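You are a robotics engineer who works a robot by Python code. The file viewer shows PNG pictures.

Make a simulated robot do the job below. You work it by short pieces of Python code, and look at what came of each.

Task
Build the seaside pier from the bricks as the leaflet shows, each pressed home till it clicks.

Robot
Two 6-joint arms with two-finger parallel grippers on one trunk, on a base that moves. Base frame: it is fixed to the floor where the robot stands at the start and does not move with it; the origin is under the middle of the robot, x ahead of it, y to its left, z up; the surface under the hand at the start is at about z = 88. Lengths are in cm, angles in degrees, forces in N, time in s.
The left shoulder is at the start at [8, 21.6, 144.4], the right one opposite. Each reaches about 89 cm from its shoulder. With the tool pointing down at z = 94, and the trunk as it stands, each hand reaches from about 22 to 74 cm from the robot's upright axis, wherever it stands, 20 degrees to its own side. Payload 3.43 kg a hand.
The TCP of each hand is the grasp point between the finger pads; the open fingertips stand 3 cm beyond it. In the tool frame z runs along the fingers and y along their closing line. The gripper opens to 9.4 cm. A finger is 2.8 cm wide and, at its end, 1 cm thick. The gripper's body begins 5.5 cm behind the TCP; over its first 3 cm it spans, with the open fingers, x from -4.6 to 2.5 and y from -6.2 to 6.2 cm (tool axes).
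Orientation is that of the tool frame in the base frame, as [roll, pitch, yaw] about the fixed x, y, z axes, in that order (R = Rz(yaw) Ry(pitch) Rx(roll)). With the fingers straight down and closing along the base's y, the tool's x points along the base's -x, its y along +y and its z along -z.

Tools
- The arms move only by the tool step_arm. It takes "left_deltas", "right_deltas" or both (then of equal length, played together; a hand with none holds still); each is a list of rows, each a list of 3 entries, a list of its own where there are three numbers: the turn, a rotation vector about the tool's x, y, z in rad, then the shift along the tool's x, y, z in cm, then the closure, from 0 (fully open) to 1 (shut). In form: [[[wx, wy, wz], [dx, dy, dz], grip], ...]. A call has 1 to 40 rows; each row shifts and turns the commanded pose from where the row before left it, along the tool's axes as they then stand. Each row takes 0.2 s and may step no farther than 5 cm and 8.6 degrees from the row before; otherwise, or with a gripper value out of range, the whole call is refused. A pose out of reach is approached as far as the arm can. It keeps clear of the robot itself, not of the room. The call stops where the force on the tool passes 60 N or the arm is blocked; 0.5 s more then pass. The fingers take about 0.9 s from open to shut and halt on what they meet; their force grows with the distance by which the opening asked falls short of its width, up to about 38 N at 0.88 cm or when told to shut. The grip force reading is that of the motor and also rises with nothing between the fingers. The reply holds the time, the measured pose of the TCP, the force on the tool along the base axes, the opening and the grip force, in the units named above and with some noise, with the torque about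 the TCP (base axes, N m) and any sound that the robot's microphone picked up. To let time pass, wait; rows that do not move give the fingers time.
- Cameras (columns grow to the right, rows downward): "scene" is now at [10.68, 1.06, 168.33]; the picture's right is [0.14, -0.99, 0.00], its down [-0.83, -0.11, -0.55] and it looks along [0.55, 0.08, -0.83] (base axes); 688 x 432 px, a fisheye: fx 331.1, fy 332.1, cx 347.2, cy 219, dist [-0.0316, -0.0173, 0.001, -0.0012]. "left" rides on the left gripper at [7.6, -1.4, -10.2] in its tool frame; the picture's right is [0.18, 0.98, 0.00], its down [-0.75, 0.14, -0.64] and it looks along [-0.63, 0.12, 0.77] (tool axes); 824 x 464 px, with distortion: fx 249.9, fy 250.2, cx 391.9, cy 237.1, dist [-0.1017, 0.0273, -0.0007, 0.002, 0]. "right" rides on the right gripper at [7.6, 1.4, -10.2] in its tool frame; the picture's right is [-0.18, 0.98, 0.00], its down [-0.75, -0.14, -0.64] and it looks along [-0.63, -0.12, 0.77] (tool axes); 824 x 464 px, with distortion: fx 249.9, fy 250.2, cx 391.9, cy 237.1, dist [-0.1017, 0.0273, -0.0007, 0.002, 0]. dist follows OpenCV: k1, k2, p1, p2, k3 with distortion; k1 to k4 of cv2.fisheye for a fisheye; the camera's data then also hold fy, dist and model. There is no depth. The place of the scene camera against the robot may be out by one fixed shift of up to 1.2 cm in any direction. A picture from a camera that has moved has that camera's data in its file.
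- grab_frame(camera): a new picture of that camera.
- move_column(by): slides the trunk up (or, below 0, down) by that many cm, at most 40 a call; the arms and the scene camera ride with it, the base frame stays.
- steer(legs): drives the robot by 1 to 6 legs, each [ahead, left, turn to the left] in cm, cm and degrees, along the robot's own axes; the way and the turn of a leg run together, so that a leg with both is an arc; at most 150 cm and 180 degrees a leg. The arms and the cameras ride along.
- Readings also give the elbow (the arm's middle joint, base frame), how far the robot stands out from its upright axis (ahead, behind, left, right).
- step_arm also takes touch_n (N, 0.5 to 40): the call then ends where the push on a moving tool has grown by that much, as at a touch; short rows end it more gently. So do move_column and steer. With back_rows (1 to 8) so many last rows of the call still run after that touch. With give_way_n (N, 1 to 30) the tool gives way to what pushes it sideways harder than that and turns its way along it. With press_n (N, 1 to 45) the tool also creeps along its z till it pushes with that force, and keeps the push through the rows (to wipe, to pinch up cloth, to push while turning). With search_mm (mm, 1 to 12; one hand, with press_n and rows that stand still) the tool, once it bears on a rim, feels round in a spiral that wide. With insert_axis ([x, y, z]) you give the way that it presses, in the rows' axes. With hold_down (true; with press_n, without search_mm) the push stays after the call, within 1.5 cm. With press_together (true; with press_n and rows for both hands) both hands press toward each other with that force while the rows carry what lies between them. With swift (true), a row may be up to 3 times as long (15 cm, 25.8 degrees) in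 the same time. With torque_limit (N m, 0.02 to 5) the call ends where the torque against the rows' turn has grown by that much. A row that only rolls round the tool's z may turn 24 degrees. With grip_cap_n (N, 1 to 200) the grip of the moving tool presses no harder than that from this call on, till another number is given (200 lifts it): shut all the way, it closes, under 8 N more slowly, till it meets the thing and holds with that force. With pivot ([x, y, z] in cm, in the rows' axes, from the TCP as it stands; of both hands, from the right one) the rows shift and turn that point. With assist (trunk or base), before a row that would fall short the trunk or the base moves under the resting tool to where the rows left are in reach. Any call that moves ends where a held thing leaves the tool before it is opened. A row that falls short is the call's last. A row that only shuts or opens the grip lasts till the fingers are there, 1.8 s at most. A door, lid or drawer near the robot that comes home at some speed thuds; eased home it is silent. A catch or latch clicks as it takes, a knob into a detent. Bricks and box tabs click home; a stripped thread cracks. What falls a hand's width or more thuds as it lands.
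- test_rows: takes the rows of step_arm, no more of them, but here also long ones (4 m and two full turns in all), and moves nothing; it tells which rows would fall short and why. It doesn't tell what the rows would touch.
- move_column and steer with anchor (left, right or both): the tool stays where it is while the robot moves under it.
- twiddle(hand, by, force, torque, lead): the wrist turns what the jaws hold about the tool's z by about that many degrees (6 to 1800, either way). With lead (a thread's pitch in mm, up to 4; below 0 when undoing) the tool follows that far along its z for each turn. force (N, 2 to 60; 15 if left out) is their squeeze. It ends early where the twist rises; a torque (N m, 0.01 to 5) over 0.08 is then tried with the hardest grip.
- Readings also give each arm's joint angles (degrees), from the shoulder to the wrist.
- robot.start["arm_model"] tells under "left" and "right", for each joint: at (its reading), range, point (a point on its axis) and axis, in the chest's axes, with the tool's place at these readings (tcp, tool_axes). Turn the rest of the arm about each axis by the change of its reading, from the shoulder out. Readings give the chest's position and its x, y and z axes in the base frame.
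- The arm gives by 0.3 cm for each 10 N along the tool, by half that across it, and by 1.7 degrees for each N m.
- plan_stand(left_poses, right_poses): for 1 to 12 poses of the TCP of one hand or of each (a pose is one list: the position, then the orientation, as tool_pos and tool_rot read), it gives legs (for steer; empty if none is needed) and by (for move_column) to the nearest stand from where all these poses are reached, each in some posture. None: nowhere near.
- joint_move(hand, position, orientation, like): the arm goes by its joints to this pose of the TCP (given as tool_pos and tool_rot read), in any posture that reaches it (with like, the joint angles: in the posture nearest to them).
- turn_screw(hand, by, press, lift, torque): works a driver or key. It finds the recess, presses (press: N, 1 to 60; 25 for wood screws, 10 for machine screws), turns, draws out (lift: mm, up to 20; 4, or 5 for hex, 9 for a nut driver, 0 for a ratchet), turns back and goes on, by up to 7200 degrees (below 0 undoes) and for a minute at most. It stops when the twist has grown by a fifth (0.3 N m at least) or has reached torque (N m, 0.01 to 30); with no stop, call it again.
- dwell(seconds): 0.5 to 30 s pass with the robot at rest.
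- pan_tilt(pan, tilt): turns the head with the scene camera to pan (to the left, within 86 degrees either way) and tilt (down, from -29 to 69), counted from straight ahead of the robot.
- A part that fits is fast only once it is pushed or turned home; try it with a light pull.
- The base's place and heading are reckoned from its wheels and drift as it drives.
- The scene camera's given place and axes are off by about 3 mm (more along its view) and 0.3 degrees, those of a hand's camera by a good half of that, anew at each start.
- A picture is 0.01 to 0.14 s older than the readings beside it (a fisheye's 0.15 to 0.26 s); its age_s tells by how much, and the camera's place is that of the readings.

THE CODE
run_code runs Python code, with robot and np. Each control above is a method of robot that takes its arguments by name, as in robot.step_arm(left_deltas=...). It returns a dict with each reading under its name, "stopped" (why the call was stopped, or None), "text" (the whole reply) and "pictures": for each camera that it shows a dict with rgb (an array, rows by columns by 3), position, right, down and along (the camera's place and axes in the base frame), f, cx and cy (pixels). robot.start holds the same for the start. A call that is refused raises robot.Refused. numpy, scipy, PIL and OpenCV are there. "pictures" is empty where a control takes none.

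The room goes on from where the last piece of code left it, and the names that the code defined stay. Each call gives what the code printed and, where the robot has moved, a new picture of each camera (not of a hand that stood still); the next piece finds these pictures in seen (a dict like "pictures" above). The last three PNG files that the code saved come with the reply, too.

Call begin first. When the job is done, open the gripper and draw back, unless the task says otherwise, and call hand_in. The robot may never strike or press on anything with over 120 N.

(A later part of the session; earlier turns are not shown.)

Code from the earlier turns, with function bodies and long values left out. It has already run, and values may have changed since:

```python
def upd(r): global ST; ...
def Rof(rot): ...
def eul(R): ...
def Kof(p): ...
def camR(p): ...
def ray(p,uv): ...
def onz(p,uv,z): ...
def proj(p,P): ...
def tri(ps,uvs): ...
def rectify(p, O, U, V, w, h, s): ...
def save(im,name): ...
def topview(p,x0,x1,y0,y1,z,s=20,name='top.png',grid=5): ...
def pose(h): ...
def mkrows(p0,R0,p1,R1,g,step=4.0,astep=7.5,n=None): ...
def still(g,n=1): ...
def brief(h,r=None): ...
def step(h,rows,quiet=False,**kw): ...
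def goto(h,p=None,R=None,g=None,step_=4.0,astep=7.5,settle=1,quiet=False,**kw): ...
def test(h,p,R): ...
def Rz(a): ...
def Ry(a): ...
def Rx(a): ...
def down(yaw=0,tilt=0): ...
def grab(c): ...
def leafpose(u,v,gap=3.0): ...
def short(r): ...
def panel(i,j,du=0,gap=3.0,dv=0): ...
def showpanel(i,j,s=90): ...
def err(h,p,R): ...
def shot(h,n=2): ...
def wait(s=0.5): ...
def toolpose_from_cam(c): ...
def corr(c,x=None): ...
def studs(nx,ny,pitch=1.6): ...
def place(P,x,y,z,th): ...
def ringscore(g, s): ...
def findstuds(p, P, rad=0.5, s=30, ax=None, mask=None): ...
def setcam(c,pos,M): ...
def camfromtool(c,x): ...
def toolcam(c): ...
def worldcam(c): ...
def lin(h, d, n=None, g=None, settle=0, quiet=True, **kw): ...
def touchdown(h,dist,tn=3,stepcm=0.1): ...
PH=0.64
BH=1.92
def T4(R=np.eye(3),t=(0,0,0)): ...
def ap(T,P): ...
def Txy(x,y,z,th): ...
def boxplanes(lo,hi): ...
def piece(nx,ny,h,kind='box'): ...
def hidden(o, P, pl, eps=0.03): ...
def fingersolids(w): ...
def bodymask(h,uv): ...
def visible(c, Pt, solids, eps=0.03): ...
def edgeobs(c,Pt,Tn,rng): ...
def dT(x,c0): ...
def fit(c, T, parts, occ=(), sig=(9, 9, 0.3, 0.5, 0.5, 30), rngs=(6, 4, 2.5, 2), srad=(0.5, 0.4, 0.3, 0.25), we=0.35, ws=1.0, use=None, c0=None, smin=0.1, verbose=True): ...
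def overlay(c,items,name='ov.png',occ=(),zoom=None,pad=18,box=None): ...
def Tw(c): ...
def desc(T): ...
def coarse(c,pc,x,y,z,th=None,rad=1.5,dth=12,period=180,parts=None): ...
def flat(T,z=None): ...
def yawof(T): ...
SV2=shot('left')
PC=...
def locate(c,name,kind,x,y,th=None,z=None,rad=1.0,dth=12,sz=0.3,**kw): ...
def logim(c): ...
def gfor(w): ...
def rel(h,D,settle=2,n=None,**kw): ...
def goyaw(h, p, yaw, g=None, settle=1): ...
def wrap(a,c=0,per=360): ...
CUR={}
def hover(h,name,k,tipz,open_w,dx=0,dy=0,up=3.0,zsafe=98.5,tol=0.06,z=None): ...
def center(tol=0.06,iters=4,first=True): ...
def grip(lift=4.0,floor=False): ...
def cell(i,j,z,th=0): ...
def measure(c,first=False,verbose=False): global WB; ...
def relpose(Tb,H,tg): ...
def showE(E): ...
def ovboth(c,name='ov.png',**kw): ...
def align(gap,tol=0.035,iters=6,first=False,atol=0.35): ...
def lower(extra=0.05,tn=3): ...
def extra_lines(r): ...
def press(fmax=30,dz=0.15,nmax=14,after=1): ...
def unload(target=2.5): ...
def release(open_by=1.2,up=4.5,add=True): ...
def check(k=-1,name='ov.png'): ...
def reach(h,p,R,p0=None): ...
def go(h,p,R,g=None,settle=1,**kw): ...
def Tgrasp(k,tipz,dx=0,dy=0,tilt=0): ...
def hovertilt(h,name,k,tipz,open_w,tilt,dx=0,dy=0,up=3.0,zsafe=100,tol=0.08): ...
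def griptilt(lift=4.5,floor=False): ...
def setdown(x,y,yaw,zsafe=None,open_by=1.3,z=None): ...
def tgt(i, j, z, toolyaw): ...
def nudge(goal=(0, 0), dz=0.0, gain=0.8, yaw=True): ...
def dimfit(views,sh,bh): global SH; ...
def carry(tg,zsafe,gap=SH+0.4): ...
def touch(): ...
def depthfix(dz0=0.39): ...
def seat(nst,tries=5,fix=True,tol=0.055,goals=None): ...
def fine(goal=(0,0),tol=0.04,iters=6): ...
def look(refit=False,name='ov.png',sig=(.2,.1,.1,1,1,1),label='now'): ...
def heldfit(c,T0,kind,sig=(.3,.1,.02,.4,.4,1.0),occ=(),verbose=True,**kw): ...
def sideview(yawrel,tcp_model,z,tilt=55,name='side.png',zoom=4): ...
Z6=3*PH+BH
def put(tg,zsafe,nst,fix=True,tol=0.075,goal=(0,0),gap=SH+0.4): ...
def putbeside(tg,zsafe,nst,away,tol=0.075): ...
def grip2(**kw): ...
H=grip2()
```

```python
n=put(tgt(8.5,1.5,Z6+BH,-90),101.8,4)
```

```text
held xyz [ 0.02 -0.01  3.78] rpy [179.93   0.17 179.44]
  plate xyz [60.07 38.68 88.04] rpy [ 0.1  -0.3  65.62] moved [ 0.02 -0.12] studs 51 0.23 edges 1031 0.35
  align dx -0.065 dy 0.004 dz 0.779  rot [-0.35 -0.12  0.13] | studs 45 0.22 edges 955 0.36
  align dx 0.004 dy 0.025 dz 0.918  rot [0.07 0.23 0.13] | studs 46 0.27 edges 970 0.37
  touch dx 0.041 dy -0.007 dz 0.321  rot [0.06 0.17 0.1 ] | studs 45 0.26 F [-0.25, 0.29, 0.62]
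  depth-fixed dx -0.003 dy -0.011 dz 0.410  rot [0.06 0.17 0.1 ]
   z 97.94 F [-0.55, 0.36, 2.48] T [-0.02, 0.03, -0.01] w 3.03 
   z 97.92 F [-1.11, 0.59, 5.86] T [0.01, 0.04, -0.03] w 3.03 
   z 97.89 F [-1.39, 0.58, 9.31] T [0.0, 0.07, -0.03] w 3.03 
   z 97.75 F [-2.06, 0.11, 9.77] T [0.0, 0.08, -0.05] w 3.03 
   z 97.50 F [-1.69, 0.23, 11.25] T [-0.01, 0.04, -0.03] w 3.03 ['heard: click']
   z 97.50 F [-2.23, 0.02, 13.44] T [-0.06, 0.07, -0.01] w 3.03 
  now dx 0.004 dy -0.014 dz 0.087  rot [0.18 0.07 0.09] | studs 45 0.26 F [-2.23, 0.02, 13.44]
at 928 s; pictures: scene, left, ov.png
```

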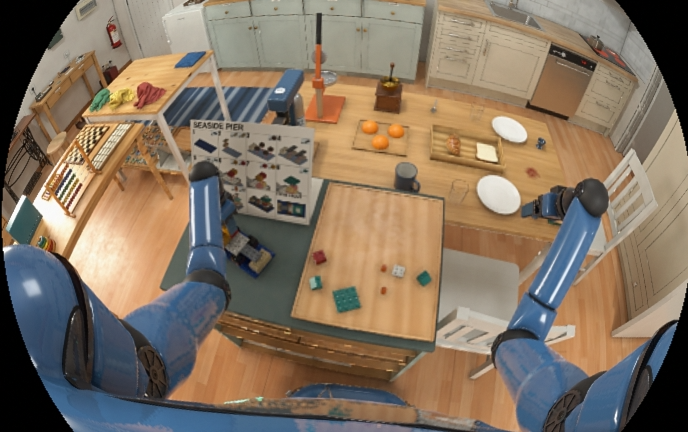

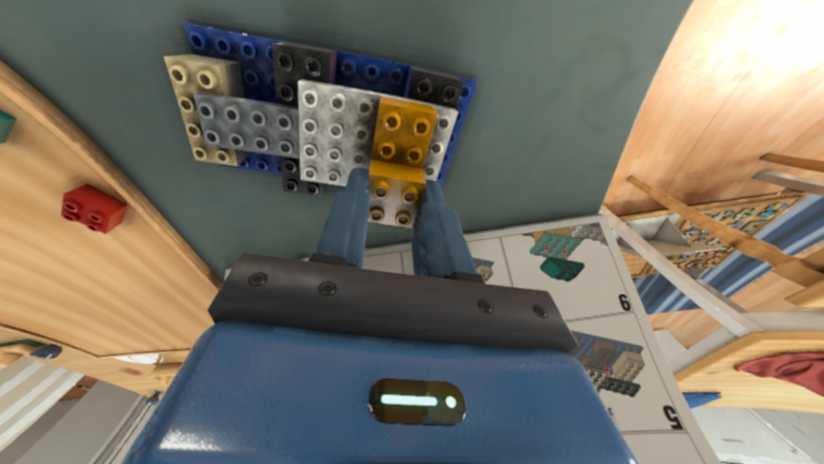

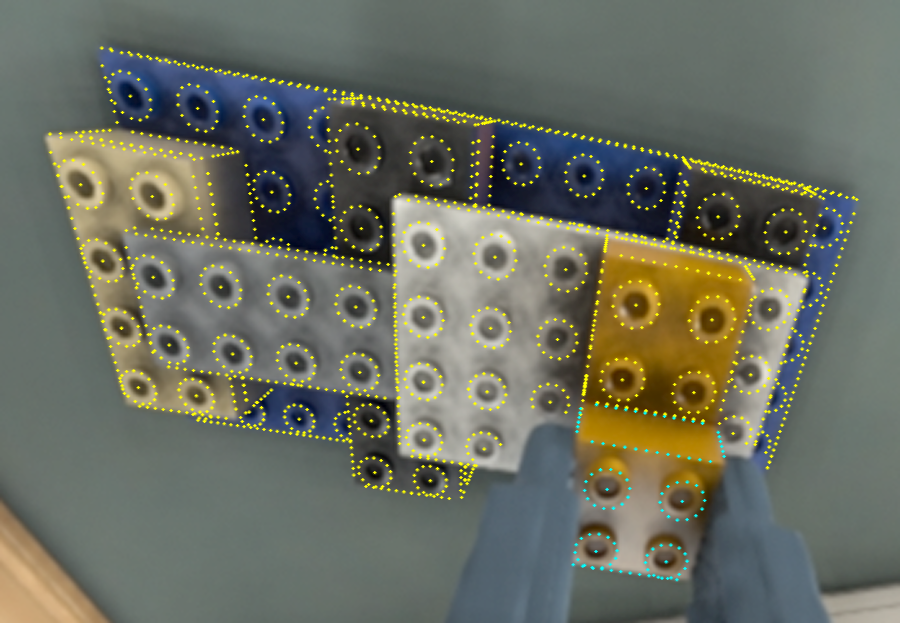

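```python
release(up=5)
goyaw('left',[60,20,102],-50,settle=0)
hover('left','red1',-90,0.9,4.2,zsafe=98)
c=CUR['c']; ims=[]
for z in (89.5,90.0):
    for cc in (c,SV2):
        ims.append(topview(worldcam(cc),54,68,10,22,z,30,None,grid=1))
save(np.hstack(ims),'a.png')
```

```text
unloaded [0.59, 0.27, 2.45] [63.54, 42.4, 97.5]
  opened 4.33 [-0.22, -0.17, 0.49] [] []
[] []
  check dx 0.013 dy -0.017 dz 0.011  rot [-0.31 -0.35 -0.14] studs 4 | plate xyz [60.07 38.71 88.05] rpy [ 0.12 -0.21 65.63]
red1 xyz [60.34 14.5  88.79] rpy [-0.1   0.01 30.35] score 0.47 0.59
  center err [-0.01  0.2   0.09] [ 0.31  0.2  -0.45]
  center err [-0.05 -0.02  0.11] [-0.32 -0.06  0.6 ]
  center err [ 0.05 -0.04 -0.  ] [-0.33  0.01  0.2 ]
at 943 s; pictures: scene, left, ov.png, a.png
```

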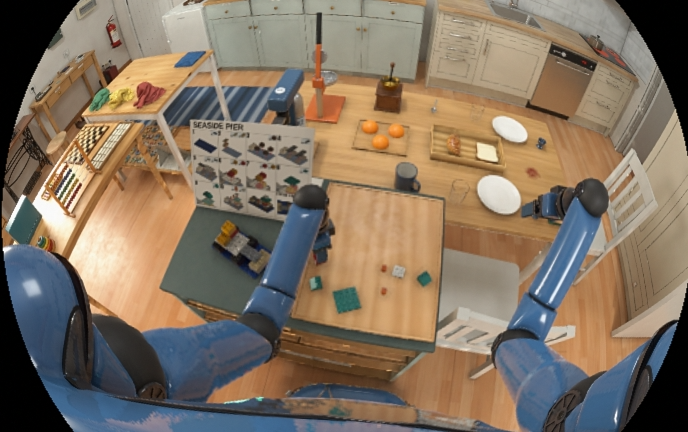

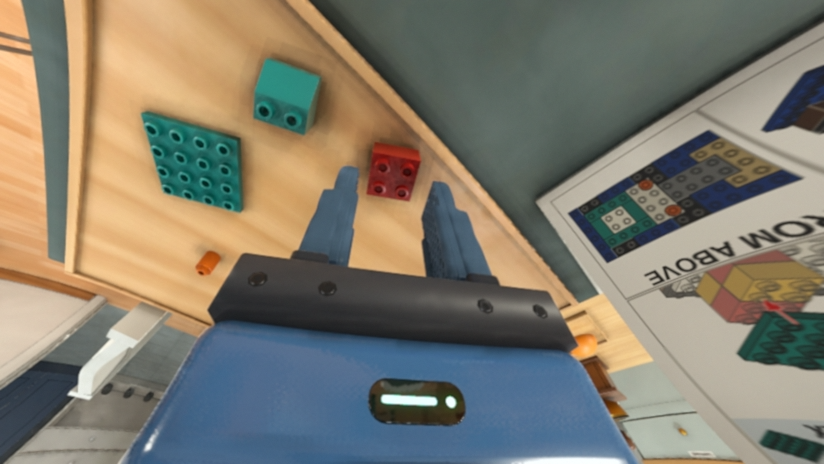

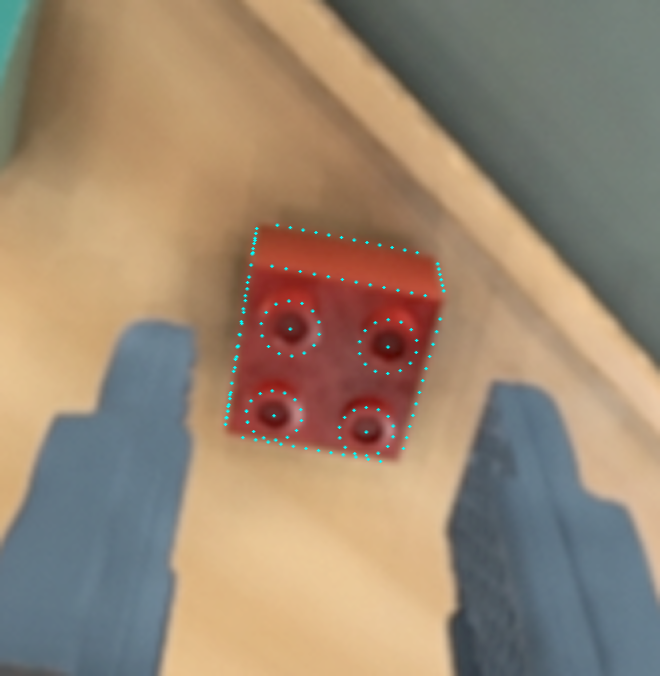

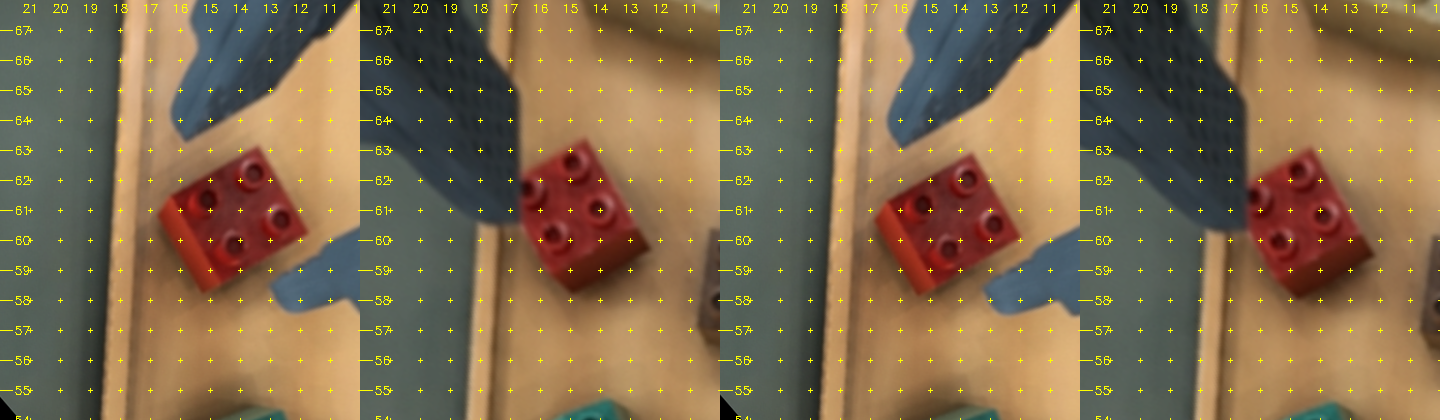

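```python
H=grip2()
n=putbeside(tgt(8.5,3.5,Z6+BH,-90),103,4,(0,1))
```

```text
fit dx [-0.02 -0.02 -0.07  0.11  0.1   0.18] studs 4 (0.66 px) edges 90 (0.37 px)
  before shut xyz [-0.02 -0.02  3.95] rpy [-179.89   -0.1    89.82]
left t 946.7 pos [60.48, 14.52, 92.72] rot [179.7, -0.1, 119.9] F [-0.2, -0.4, 0.1] T [0.0, 0.01, 0.01] w 3.05 gf 37.5 | stop: None
   >> left joints allow a turn about the tool's z of: [120.0, -220.0]
  meanF [0.03, 0.06, 0.79]
   fit dx [-0.02  0.07 -0.01 -0.1  -0.04 -0.2 ] studs 4 (1.07 px) edges 49 (0.30 px)
  held xyz [ 0.05 -0.02  3.79] rpy [179.9    0.04  90.2 ] w 3.05 gf 38.0 z prior 3.78
   fit dx [ 0.01 -0.03 -0.   -0.07  0.    0.11] studs 4 (1.05 px) edges 49 (0.24 px)
  used xyz [ 0.02 -0.01  3.85] rpy [179.83   0.03  90.09]
  held xyz [0.04 0.01 3.86] rpy [179.81   0.01  89.84]
  plate xyz [59.99 38.73 87.87] rpy [-0.03 -0.17 65.65] moved [-0.07  0.02] studs 40 0.15 edges 855 0.39
  align dx 0.137 dy -0.063 dz 0.864  rot [-0.02 -0.22  0.08] | studs 35 0.17 edges 846 0.42
  align dx -0.020 dy -0.019 dz 0.815  rot [-0.05 -0.23  0.1 ] | studs 36 0.15 edges 840 0.39
  now dx -0.020 dy 0.280 dz 0.814  rot [-0.05 -0.23  0.1 ] | studs 36 0.16 F [0.26, 0.48, -0.09]
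  nudge dx 0.046 dy 0.178 dz 0.780  rot [-0.03 -0.23  0.09] F [-0.01, -0.14, 0.11] [60.33, 43.77, 98.43]
  nudge dx -0.059 dy 0.026 dz 0.680  rot [-0.1  -0.25  0.09] F [0.15, -0.2, 0.0] [60.51, 43.62, 98.36]
  nudge dx -0.053 dy 0.035 dz 0.699  rot [-0.08 -0.28  0.12] F [-0.13, -0.33, -0.18] [60.51, 43.63, 98.36]
  nudge dx 0.047 dy 0.037 dz 0.707  rot [-0.24  0.24  0.05] F [0.62, 0.01, 0.16] [60.5, 43.71, 98.37]
  nudge dx 0.052 dy 0.015 dz 0.676  rot [-0.34  0.2   0.07] F [0.1, 0.13, 0.01] [60.52, 43.71, 98.34]
  nudge dx 0.052 dy 0.015 dz 0.668  rot [-0.33  0.22  0.07] F [-0.38, 0.11, -0.15] [60.52, 43.71, 98.33]
  touch dx 0.028 dy -0.031 dz 0.354  rot [-0.3   0.15  0.01] | studs 36 0.19 F [0.08, 0.23, 1.55]
  depth-fixed dx 0.025 dy -0.003 dz 0.410  rot [-0.3   0.15  0.01]
   z 98.00 F [-0.27, 0.56, 2.95] T [0.0, 0.01, -0.01] w 3.05 
   z 97.96 F [0.2, 0.82, 6.11] T [0.04, 0.02, -0.03] w 3.05 
   z 97.83 F [0.0, 0.82, 9.58] T [0.02, 0.02, -0.04] w 3.05 
   z 97.67 F [0.34, 0.5, 8.96] T [0.01, 0.01, 0.0] w 3.05 
   z 97.62 F [0.14, 0.24, 10.98] T [0.01, 0.0, -0.04] w 3.05 ['heard: click']
   z 97.62 F [-0.82, 0.48, 13.94] T [-0.01, 0.08, -0.04] w 3.05 
  now dx 0.022 dy -0.001 dz 0.051  rot [-0.22  0.06 -0.07] | studs 38 0.19 F [-0.82, 0.48, 13.94]
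at 969 s; pictures: scene, left, held.png, ov.png
```

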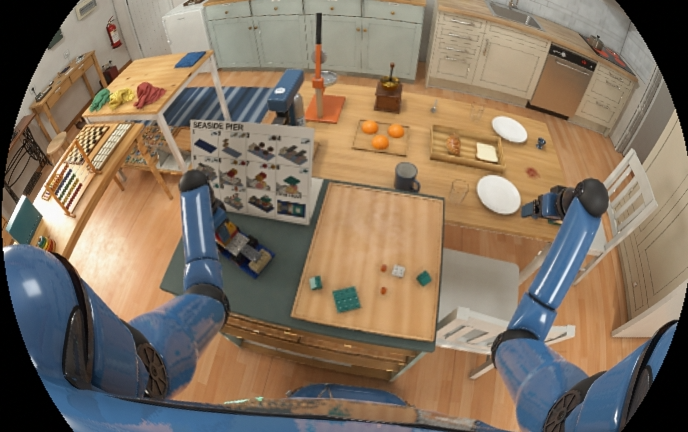

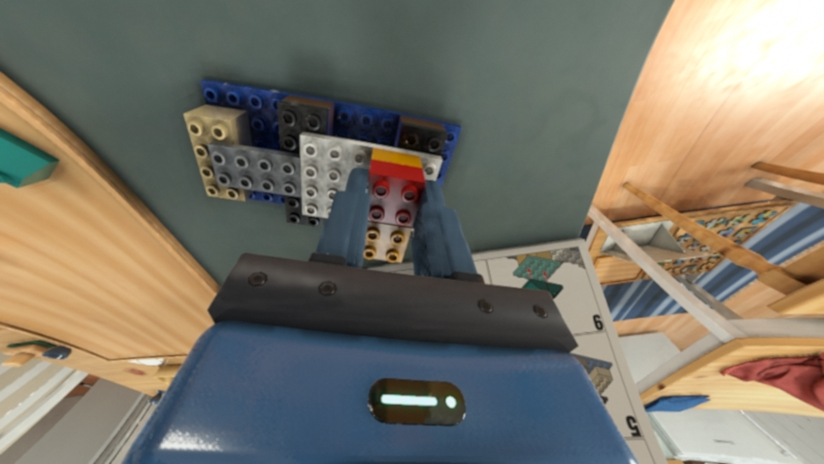

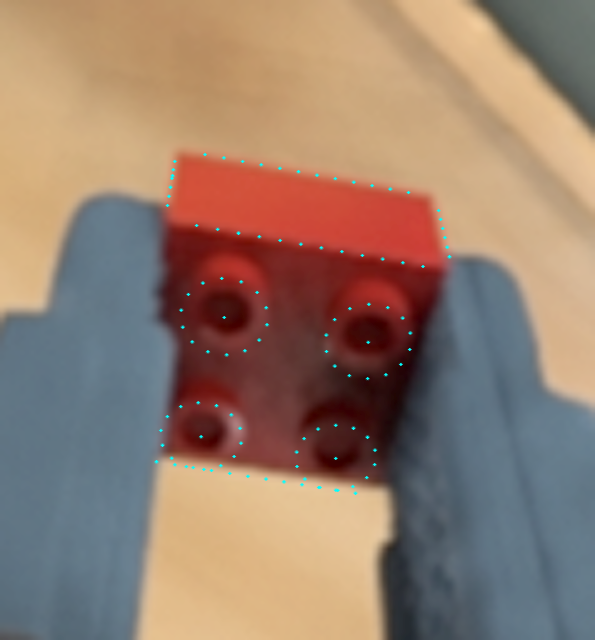

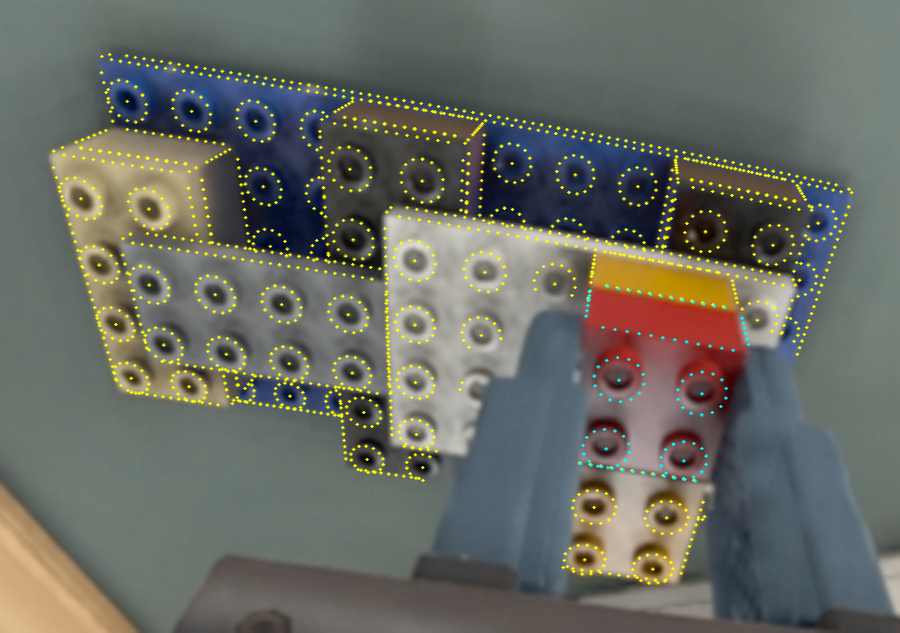

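```python
release(up=5)
goyaw('left',[57,18,102],0,settle=0)
HW=dict(we=0.1,ws=1.0)
hover('left','green',0,0.1,7.7,up=2.5,zsafe=98)
H=grip(floor=True)
CUR['H']=heldfit(CUR['c'],CUR['H'],'p44',sig=(.3,.1,.12,.3,.3,1)); print(desc(CUR['H']))
```

```text
unloaded [0.95, 0.11, 2.72] [60.55, 43.75, 97.62]
  opened 4.44 [0.03, -0.19, -0.02] [] []
[] []
  check dx -0.020 dy 0.021 dz 0.070  rot [-0.28  0.44 -0.19] studs 4 | plate xyz [59.94 38.72 88.06] rpy [ 0.11 -0.25 65.7 ]
green xyz [49.13  5.19 88.9 ] rpy [-0.12 -0.21 22.25] score 0.50 0.60
  center err [ 0.07 -0.05  0.13] [-0.08 -0.41  0.15]
  center err [ 0.01 -0.03 -0.04] [-0.19  0.2  -0.32]
  floor at [49.08, 5.25, 91.94] True
   fit dx [ 0.01  0.06 -0.06 -0.08 -0.06  0.3 ] studs 16 (0.11 px) edges 136 (0.52 px)
  before shut xyz [-0.02  0.05  3.14] rpy [179.92   0.06 179.7 ]
left t 988.7 pos [49.12, 5.12, 92.04] rot [-179.7, 0.3, -158.1] F [-0.6, -0.7, 0.4] T [0.02, 0.0, -0.02] w 6.28 gf 38.3 | stop: None
   >> left joints allow a turn about the tool's z of: [220.0, -120.0]
  meanF [0.0, -0.05, 0.44]
   fit dx [-0.02 -0.01 -0.02 -0.02 -0.14  0.25] studs 16 (0.16 px) edges 106 (0.91 px)
  held xyz [ 0.   -0.01  3.11] rpy [179.98   0.14 179.75] w 6.28 gf 37.6 z prior 3.09
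   fit dx [ 0.02  0.01 -0.04  0.03 -0.2   0.  ] studs 16 (0.10 px) edges 106 (0.79 px)
xyz [-0.02 -0.    3.16] rpy [-179.99    0.34  179.74]
at 991 s; pictures: scene, left, ov.png, held.png
```

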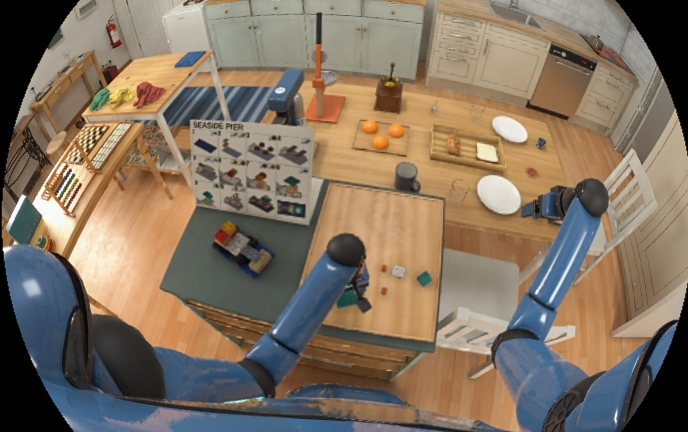

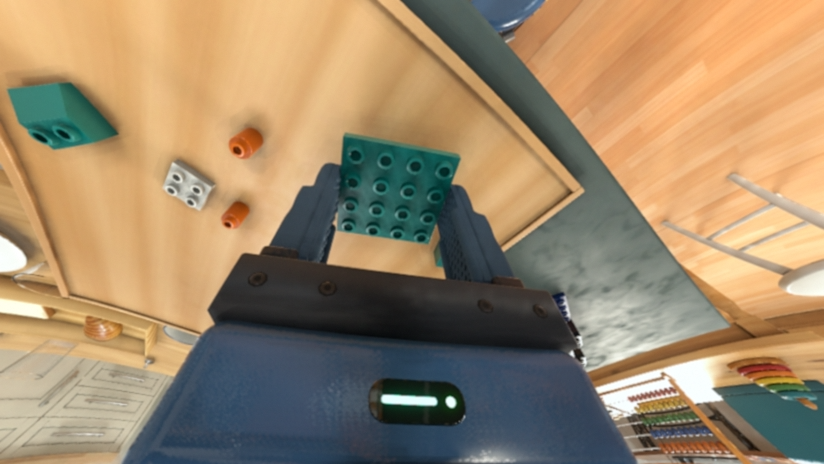

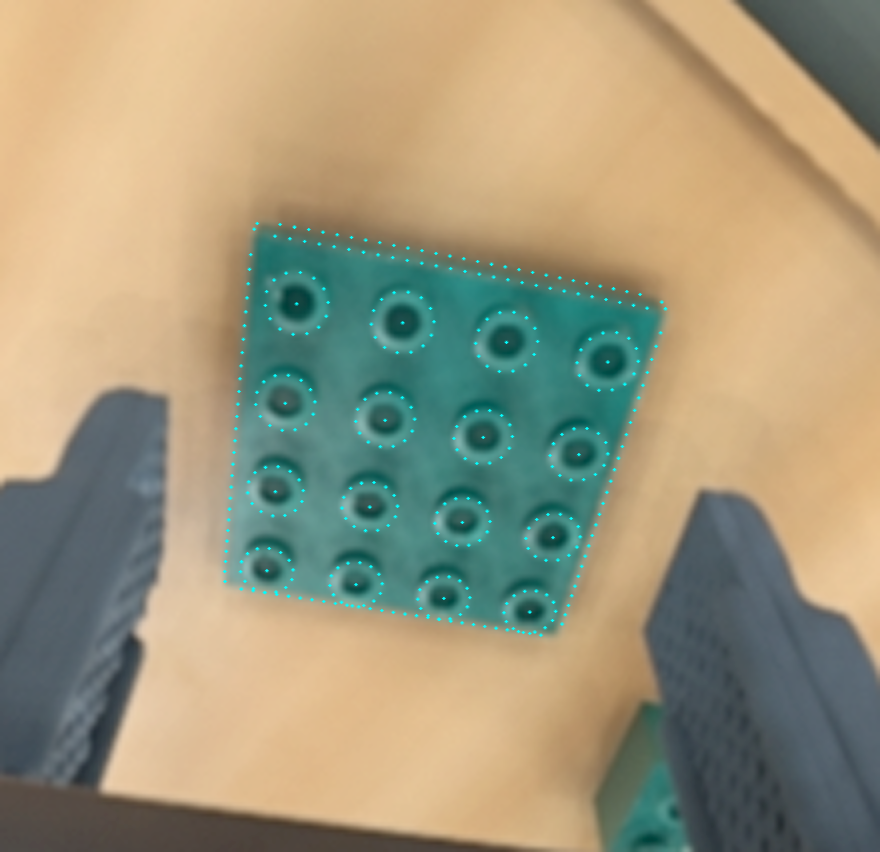

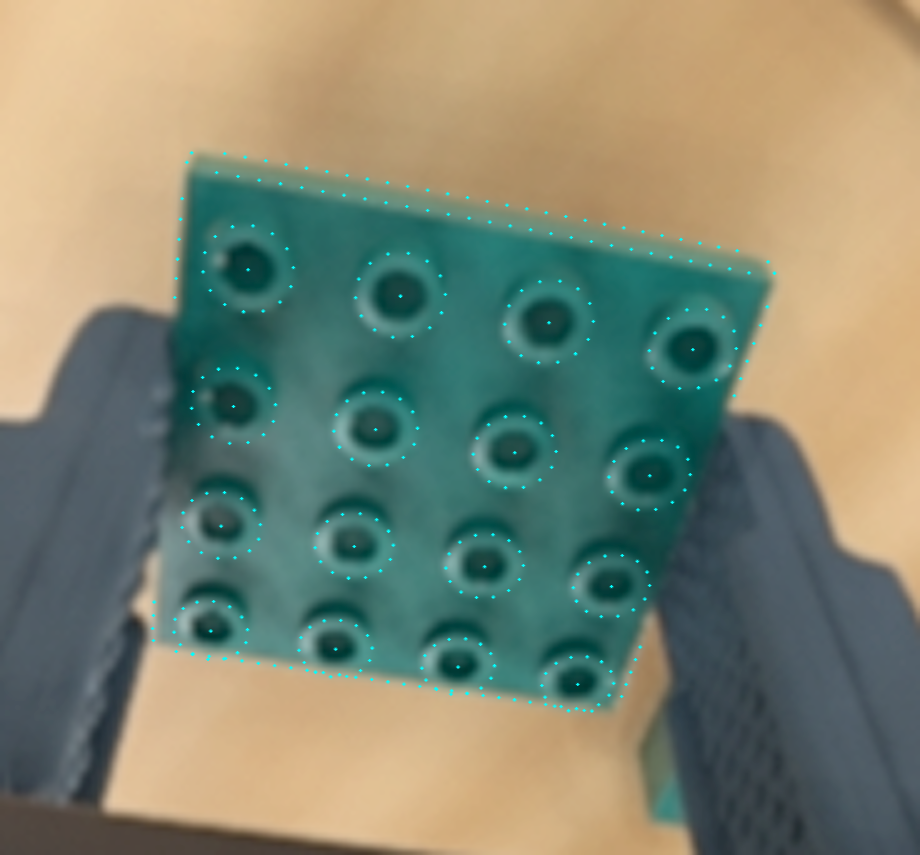

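```python
goyaw('left',[58,12,102.3],40,settle=0)
Z8=Z6+2*BH
n=put(tgt(8.5,2.5,Z8,0),102.6,8,fix=False)
```

```text
held xyz [-0.02 -0.02  3.16] rpy [-179.96    0.21  179.82]
  plate xyz [59.92 38.76 87.84] rpy [ 0.37  0.2  65.67] moved [-0.01  0.03] studs 28 0.18 edges 407 0.45
  align dx -0.043 dy -0.020 dz 0.757  rot [0.06 0.04 0.19] | studs 22 0.11 edges 335 0.42
  nudge dx 0.071 dy 0.014 dz 0.709  rot [0.1  0.17 0.23] F [-0.41, 0.02, 0.08] [61.99, 43.06, 99.62]
  nudge dx -0.083 dy -0.007 dz 0.759  rot [ 0.14 -0.09  0.22] F [0.21, 0.15, 0.16] [61.96, 43.03, 99.58]
  nudge dx 0.053 dy 0.020 dz 0.639  rot [0.12 0.15 0.24] F [0.2, 0.06, -0.37] [61.95, 43.27, 99.45]
  nudge dx 0.066 dy -0.016 dz 0.699  rot [0.15 0.13 0.29] F [-0.08, 0.1, 0.13] [62.13, 43.14, 99.52]
  nudge dx -0.004 dy -0.034 dz 0.711  rot [0.16 0.09 0.25] F [-0.08, 0.01, -0.19] [61.98, 43.03, 99.53]
  touch dx -0.001 dy 0.006 dz 0.358  rot [0.05 0.17 0.36] | studs 21 0.18 F [-0.34, 0.25, -0.39]
   z 99.24 F [0.42, 0.56, 2.76] T [0.04, -0.01, -0.05] w 6.28 
   z 99.09 F [0.12, 0.28, 4.89] T [0.01, -0.02, -0.08] w 6.28 
   z 99.07 F [-0.86, 0.04, 7.95] T [-0.02, -0.01, -0.12] w 6.28 
   z 99.06 F [-1.34, 0.26, 10.06] T [0.0, 0.02, -0.1] w 6.28 
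   z 99.05 F [-2.4, 0.38, 13.82] T [0.02, 0.01, -0.1] w 6.28 
   z 99.17 F [-2.55, 0.48, 18.11] T [-0.02, 0.05, -0.1] w 6.28 
   z 99.16 F [-2.94, 0.02, 19.03] T [0.01, 0.04, -0.12] w 6.28 
   z 98.80 F [-1.32, 0.23, 18.97] T [0.03, 0.03, -0.09] w 6.28 
   z 98.80 F [-2.44, 0.13, 21.23] T [0.04, 0.06, -0.1] w 6.28 
   z 98.78 F [-4.01, 0.83, 23.96] T [0.03, -0.01, -0.1] w 6.28 ['heard: click']
   z 98.77 F [-2.7, 0.61, 27.65] T [0.02, -0.06, -0.1] w 6.28 
  now dx 0.024 dy 0.017 dz -0.053  rot [-0.68 -0.48  0.  ] | studs 20 0.18 F [-2.7, 0.61, 27.65]
at 1012 s; pictures: scene, right, left, ov.png
```

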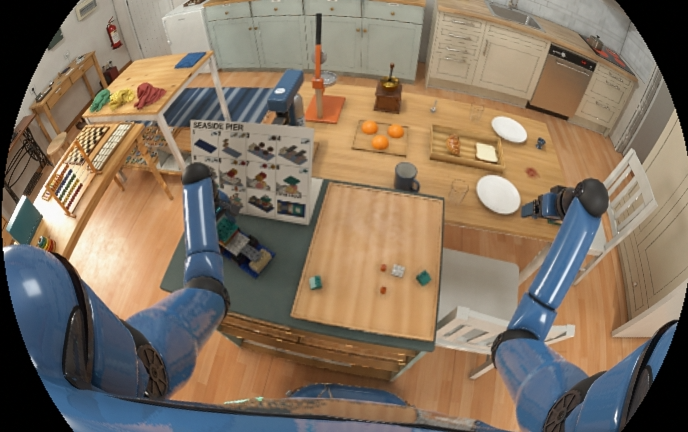

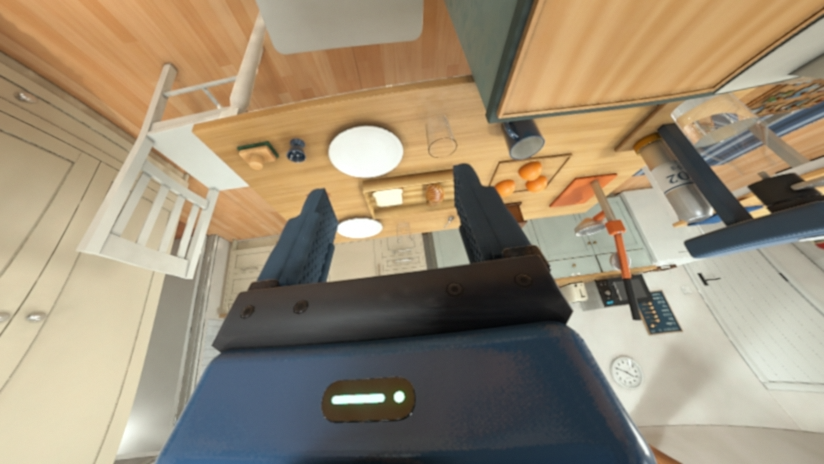

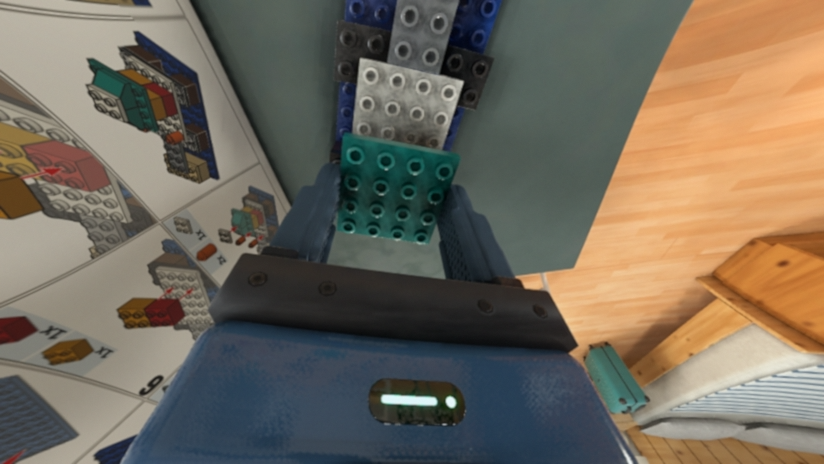

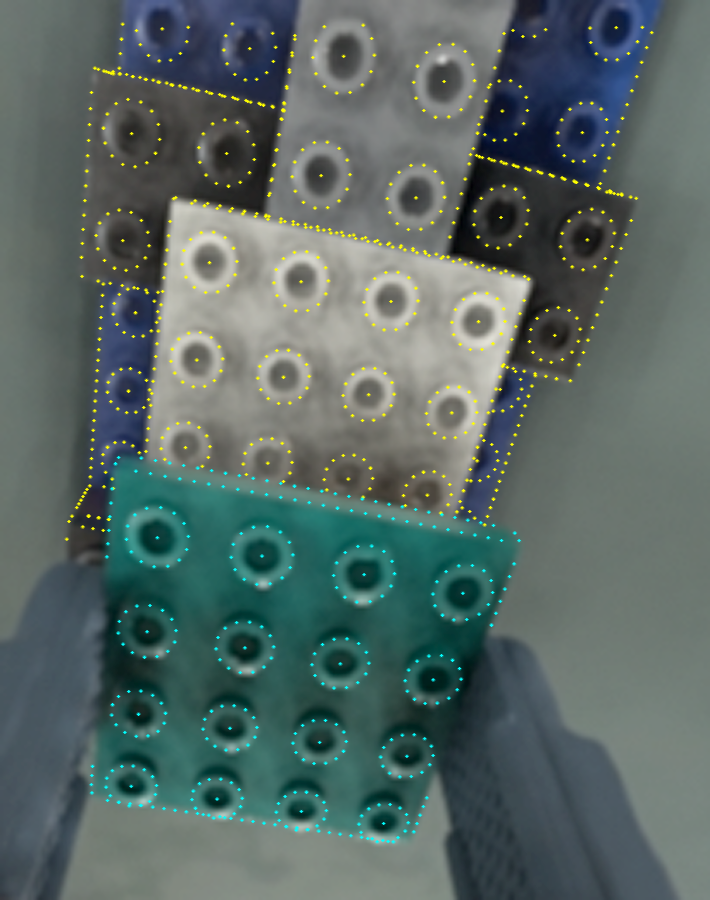

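```python
release(up=4.5)
goyaw('left',[58,20,103],90,settle=0)
HW=dict(we=0.6,ws=0.6)
hover('left','slope1',0,0.72,4.4,zsafe=98)
H=grip2()
```

```text
unloaded [-0.21, -0.07, 3.07] [61.97, 42.93, 98.78]
  opened 7.66 [0.11, 0.11, -0.53] [] []
[] []
  check dx 0.001 dy -0.001 dz -0.005  rot [-0.06  0.32  0.16] studs 16 | plate xyz [60.05 38.69 87.91] rpy [ 0.11  0.08 65.87]
slope1 xyz [52.33 14.28 88.72] rpy [  0.15  -0.14 110.22] score 0.48 0.57
  center err [0.06 0.   0.15] [-0.05 -0.44 -0.22]
  center err [-0.01  0.05  0.04] [ 0.33  0.18 -0.57]
  center err [-0.01  0.03  0.01] [-0.23  0.08  0.01]
   fit dx [-0.03 -0.12  0.09  0.   -0.33 -0.8 ] studs 2 (0.34 px) edges 95 (0.34 px)
  before shut xyz [ 0.02 -0.13  3.6 ] rpy [-179.99    0.33 -179.2 ]
left t 1030.1 pos [52.3, 14.12, 92.39] rot [-179.9, 0.2, -69.5] F [-0.1, 0.1, 0.2] T [0.02, 0.0, 0.04] w 3.04 gf 38.4 | stop: None
   >> left joints allow a turn about the tool's z of: [290.0, -50.0]
  meanF [0.01, 0.02, 0.51]
   fit dx [-0.06 -0.03 -0.01 -0.03 -0.29  0.01] studs 2 (0.76 px) edges 58 (0.41 px)
  held xyz [ 0.06 -0.03  3.49] rpy [179.97   0.29 179.99] w 3.04 gf 38.0 z prior 3.49
   fit dx [ 0.07  0.01 -0.    0.02 -0.02  0.08] studs 2 (0.43 px) edges 56 (0.21 px)
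  used xyz [-0.   -0.02  3.64] rpy [179.99   0.31 179.91]
at 1032 s; pictures: scene, right, left, ov.png, held.png
```

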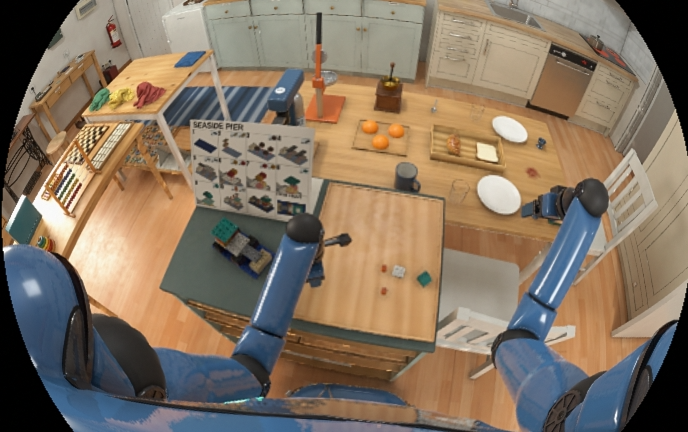

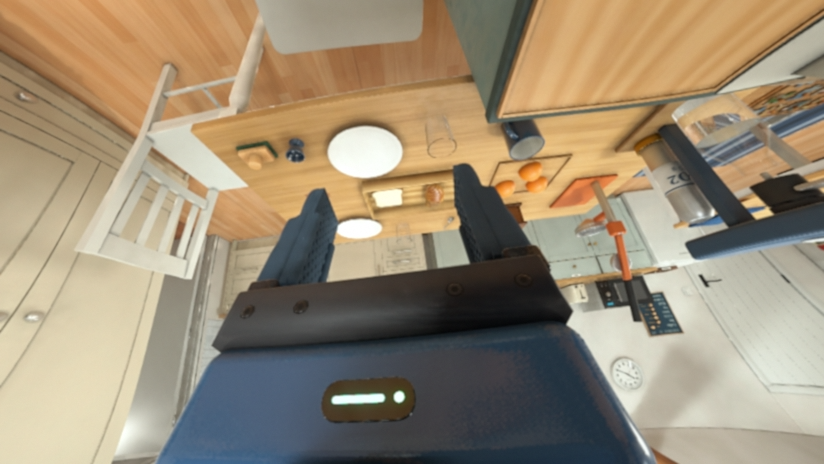

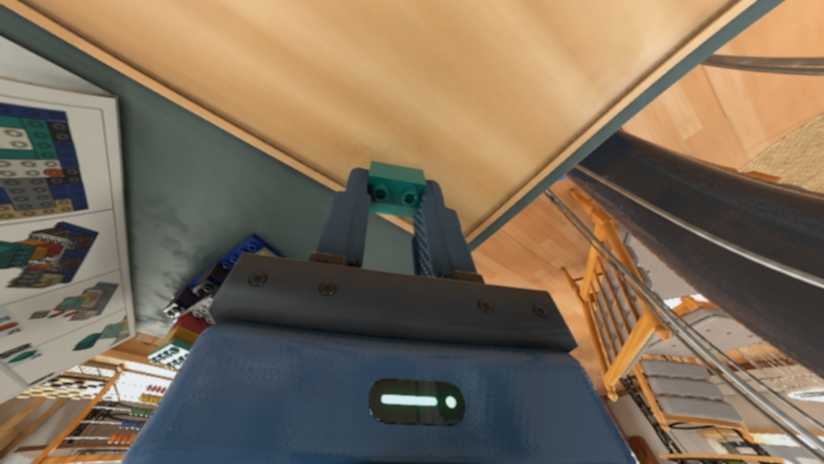

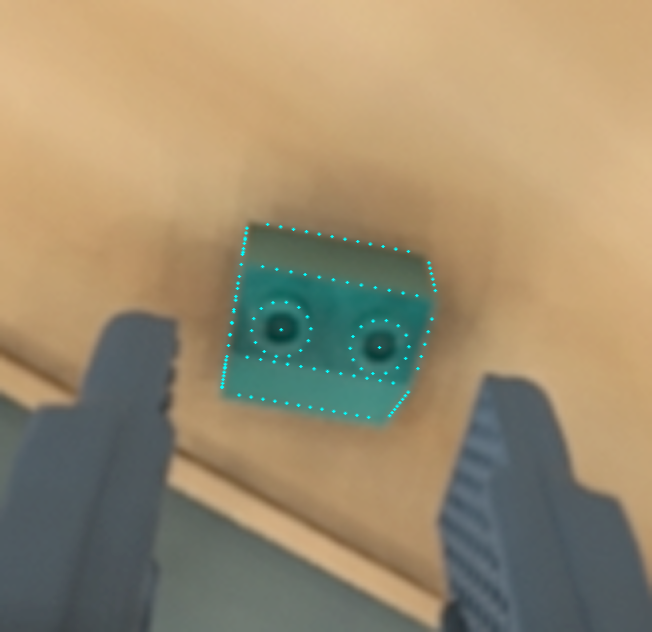

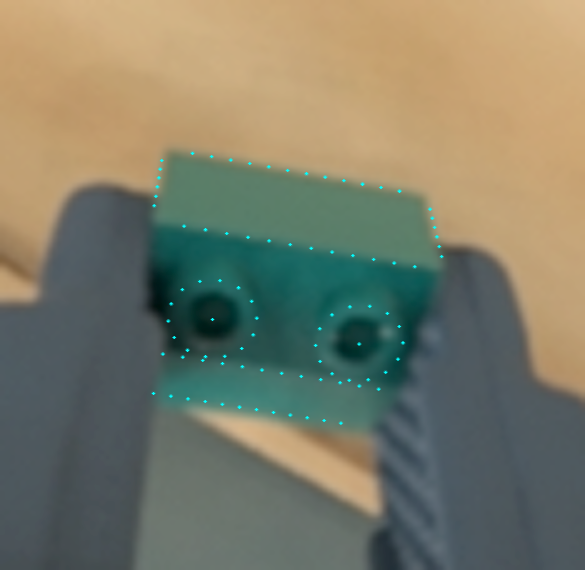

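```python
import inspect
def slopepiece(lip):
    d=piece(2,2,BH,'slope'); a=b=1.59; h=BH
    prof=[(-a,0),(a,0),(a,lip),(0,h),(-a,h)]; E=[]
    for k in range(5):
        p,q=prof[k],prof[(k+1)%5]
        E+=[((p[0],-b,p[1]),(q[0],-b,q[1])),((p[0],b,p[1]),(q[0],b,q[1])),((p[0],-b,p[1]),(p[0],b,p[1]))]
    n=np.array([h-lip,0,a]);n/=np.linalg.norm(n); d['pl'][-1]=[*n,n[2]*h]; pts=[];tan=[]
    for p,q in E:
        p=np.array(p);q=np.array(q);Ln=np.linalg.norm(q-p);m=max(1,int(Ln/0.22))
        for t in (np.arange(m)+.5)/m:
            if Ln>1 and min(t,1-t)*Ln<0.15: continue
            pts.append(p+(q-p)*t);tan.append((q-p)/Ln)
    d.update(P=np.array(pts),Tn=np.array(tan),E=np.array(E)); return d
PC['slope']=slopepiece(0.6)
CUR['H']=heldfit(CUR['c'],CUR['H'],'slope'); print(desc(CUR['H']))
goyaw('left',[58,15,103.5],80,settle=0)
Z9=Z8+PH
n=put(cell(9.5,2.5,Z9,0),103.8,4)
```

```text
fit dx [ 0.    0.   -0.01  0.02  0.16  0.01] studs 2 (0.43 px) edges 59 (0.16 px)
xyz [-0.   -0.01  3.65] rpy [-179.98    0.15  179.9 ]
  held xyz [ 0.   -0.02  3.65] rpy [-179.97    0.22 -179.97]
  plate xyz [59.97 38.6  87.97] rpy [ 0.23  0.07 65.7 ] moved [-0.08 -0.1 ] studs 26 0.17 edges 388 0.35
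  align dx -0.006 dy -0.070 dz 0.848  rot [-0.03  0.25 -0.09] | studs 24 0.11 edges 369 0.39
  align dx -0.022 dy 0.059 dz 0.805  rot [ 0.19 -0.17 -0.18] | studs 24 0.17 edges 370 0.41
  nudge dx -0.009 dy 0.036 dz 0.770  rot [ 0.23 -0.16 -0.13] F [-0.21, -0.19, 0.01] [62.62, 44.52, 100.62]
  touch dx -0.060 dy 0.085 dz 0.353  rot [ 0.18 -0.19 -0.16] | studs 24 0.16 F [-0.34, -0.22, 0.64]
  depth-fixed dx -0.089 dy 0.082 dz 0.410  rot [ 0.18 -0.19 -0.16]
  NOT PRESSED
at 1044 s; pictures: scene, left, ov.png
```

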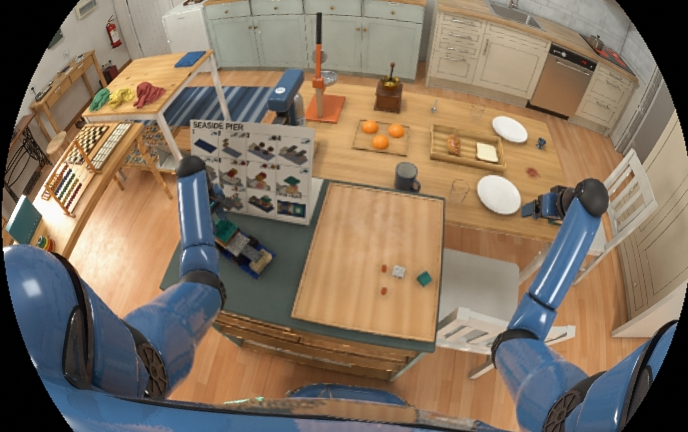

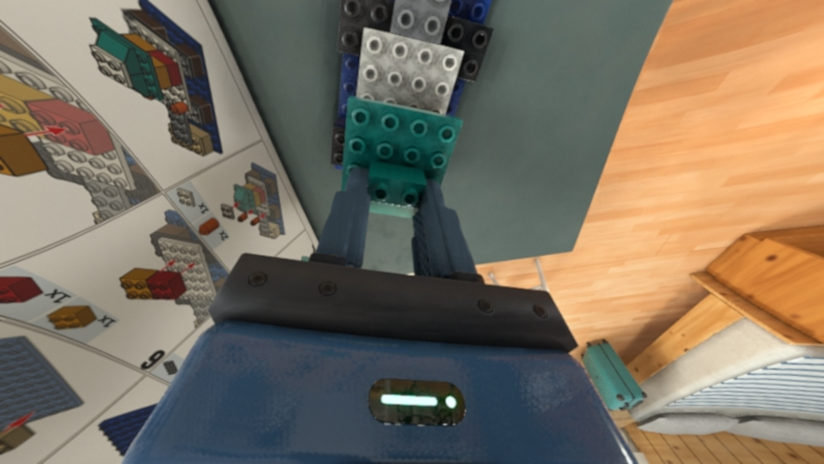

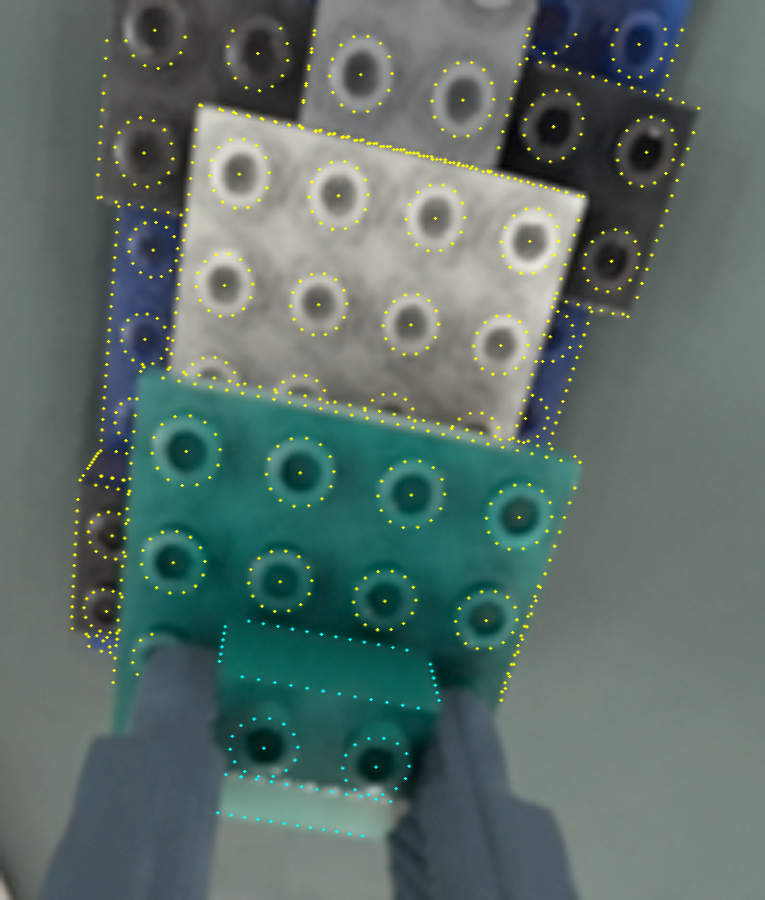

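```python
def retry(goal=(0,0),nst=4,tol=0.07):
    z0=CUR['E'][2,3]; lin('left',[0,0,0.3],n=2,settle=2); E=look(name=None,label='lifted')
    if E[2,3]<z0+0.1: print('  still caught on the studs'); lin('left',[0,0,-0.3],n=3,settle=2); look(); return 0
    fine(goal,tol=0.035); E=touch()
    if np.hypot(*E[:2,3])>tol: ovboth(CUR['c']); print('  NOT PRESSED'); return 0
    n=press(fmax=3.3*nst+7,dz=0.18,nmax=20); E=look(); return n
n=retry(goal=(0.02,-0.01))
```

```text
lifted dx -0.074 dy 0.048 dz 0.684  rot [ 0.12 -0.16 -0.18] | studs 24 0.16 F [0.56, 0.11, 0.37]
  nudge dx -0.044 dy 0.018 dz 0.731  rot [ 0.26 -0.14 -0.12] F [-0.05, 0.03, -0.15] [62.68, 44.55, 100.65]
  nudge dx 0.048 dy 0.003 dz 0.664  rot [ 0.29 -0.19 -0.1 ] F [-0.1, -0.1, -0.32] [62.65, 44.56, 100.51]
  touch dx 0.050 dy 0.013 dz 0.308  rot [ 0.26 -0.18 -0.1 ] | studs 23 0.17 F [0.02, -0.01, 0.89]
   z 100.05 F [-0.62, 0.36, 4.03] T [-0.01, 0.04, 0.01] w 3.04 
   z 100.03 F [-1.04, 0.31, 6.05] T [0.02, 0.07, 0.0] w 3.04 
   z 100.15 F [-1.68, 0.06, 9.7] T [-0.01, 0.07, -0.03] w 3.04 
   z 99.77 F [-0.42, 0.27, 8.56] T [-0.03, 0.02, -0.03] w 3.04 ['heard: click']
   z 99.77 F [-0.19, 0.22, 9.74] T [-0.03, 0.05, 0.03] w 3.04 
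  now dx 0.048 dy 0.009 dz -0.021  rot [ 0.05 -0.43 -0.13] | studs 23 0.14 F [-0.19, 0.22, 9.74]
at 1054 s; pictures: scene, left, ov.png
```

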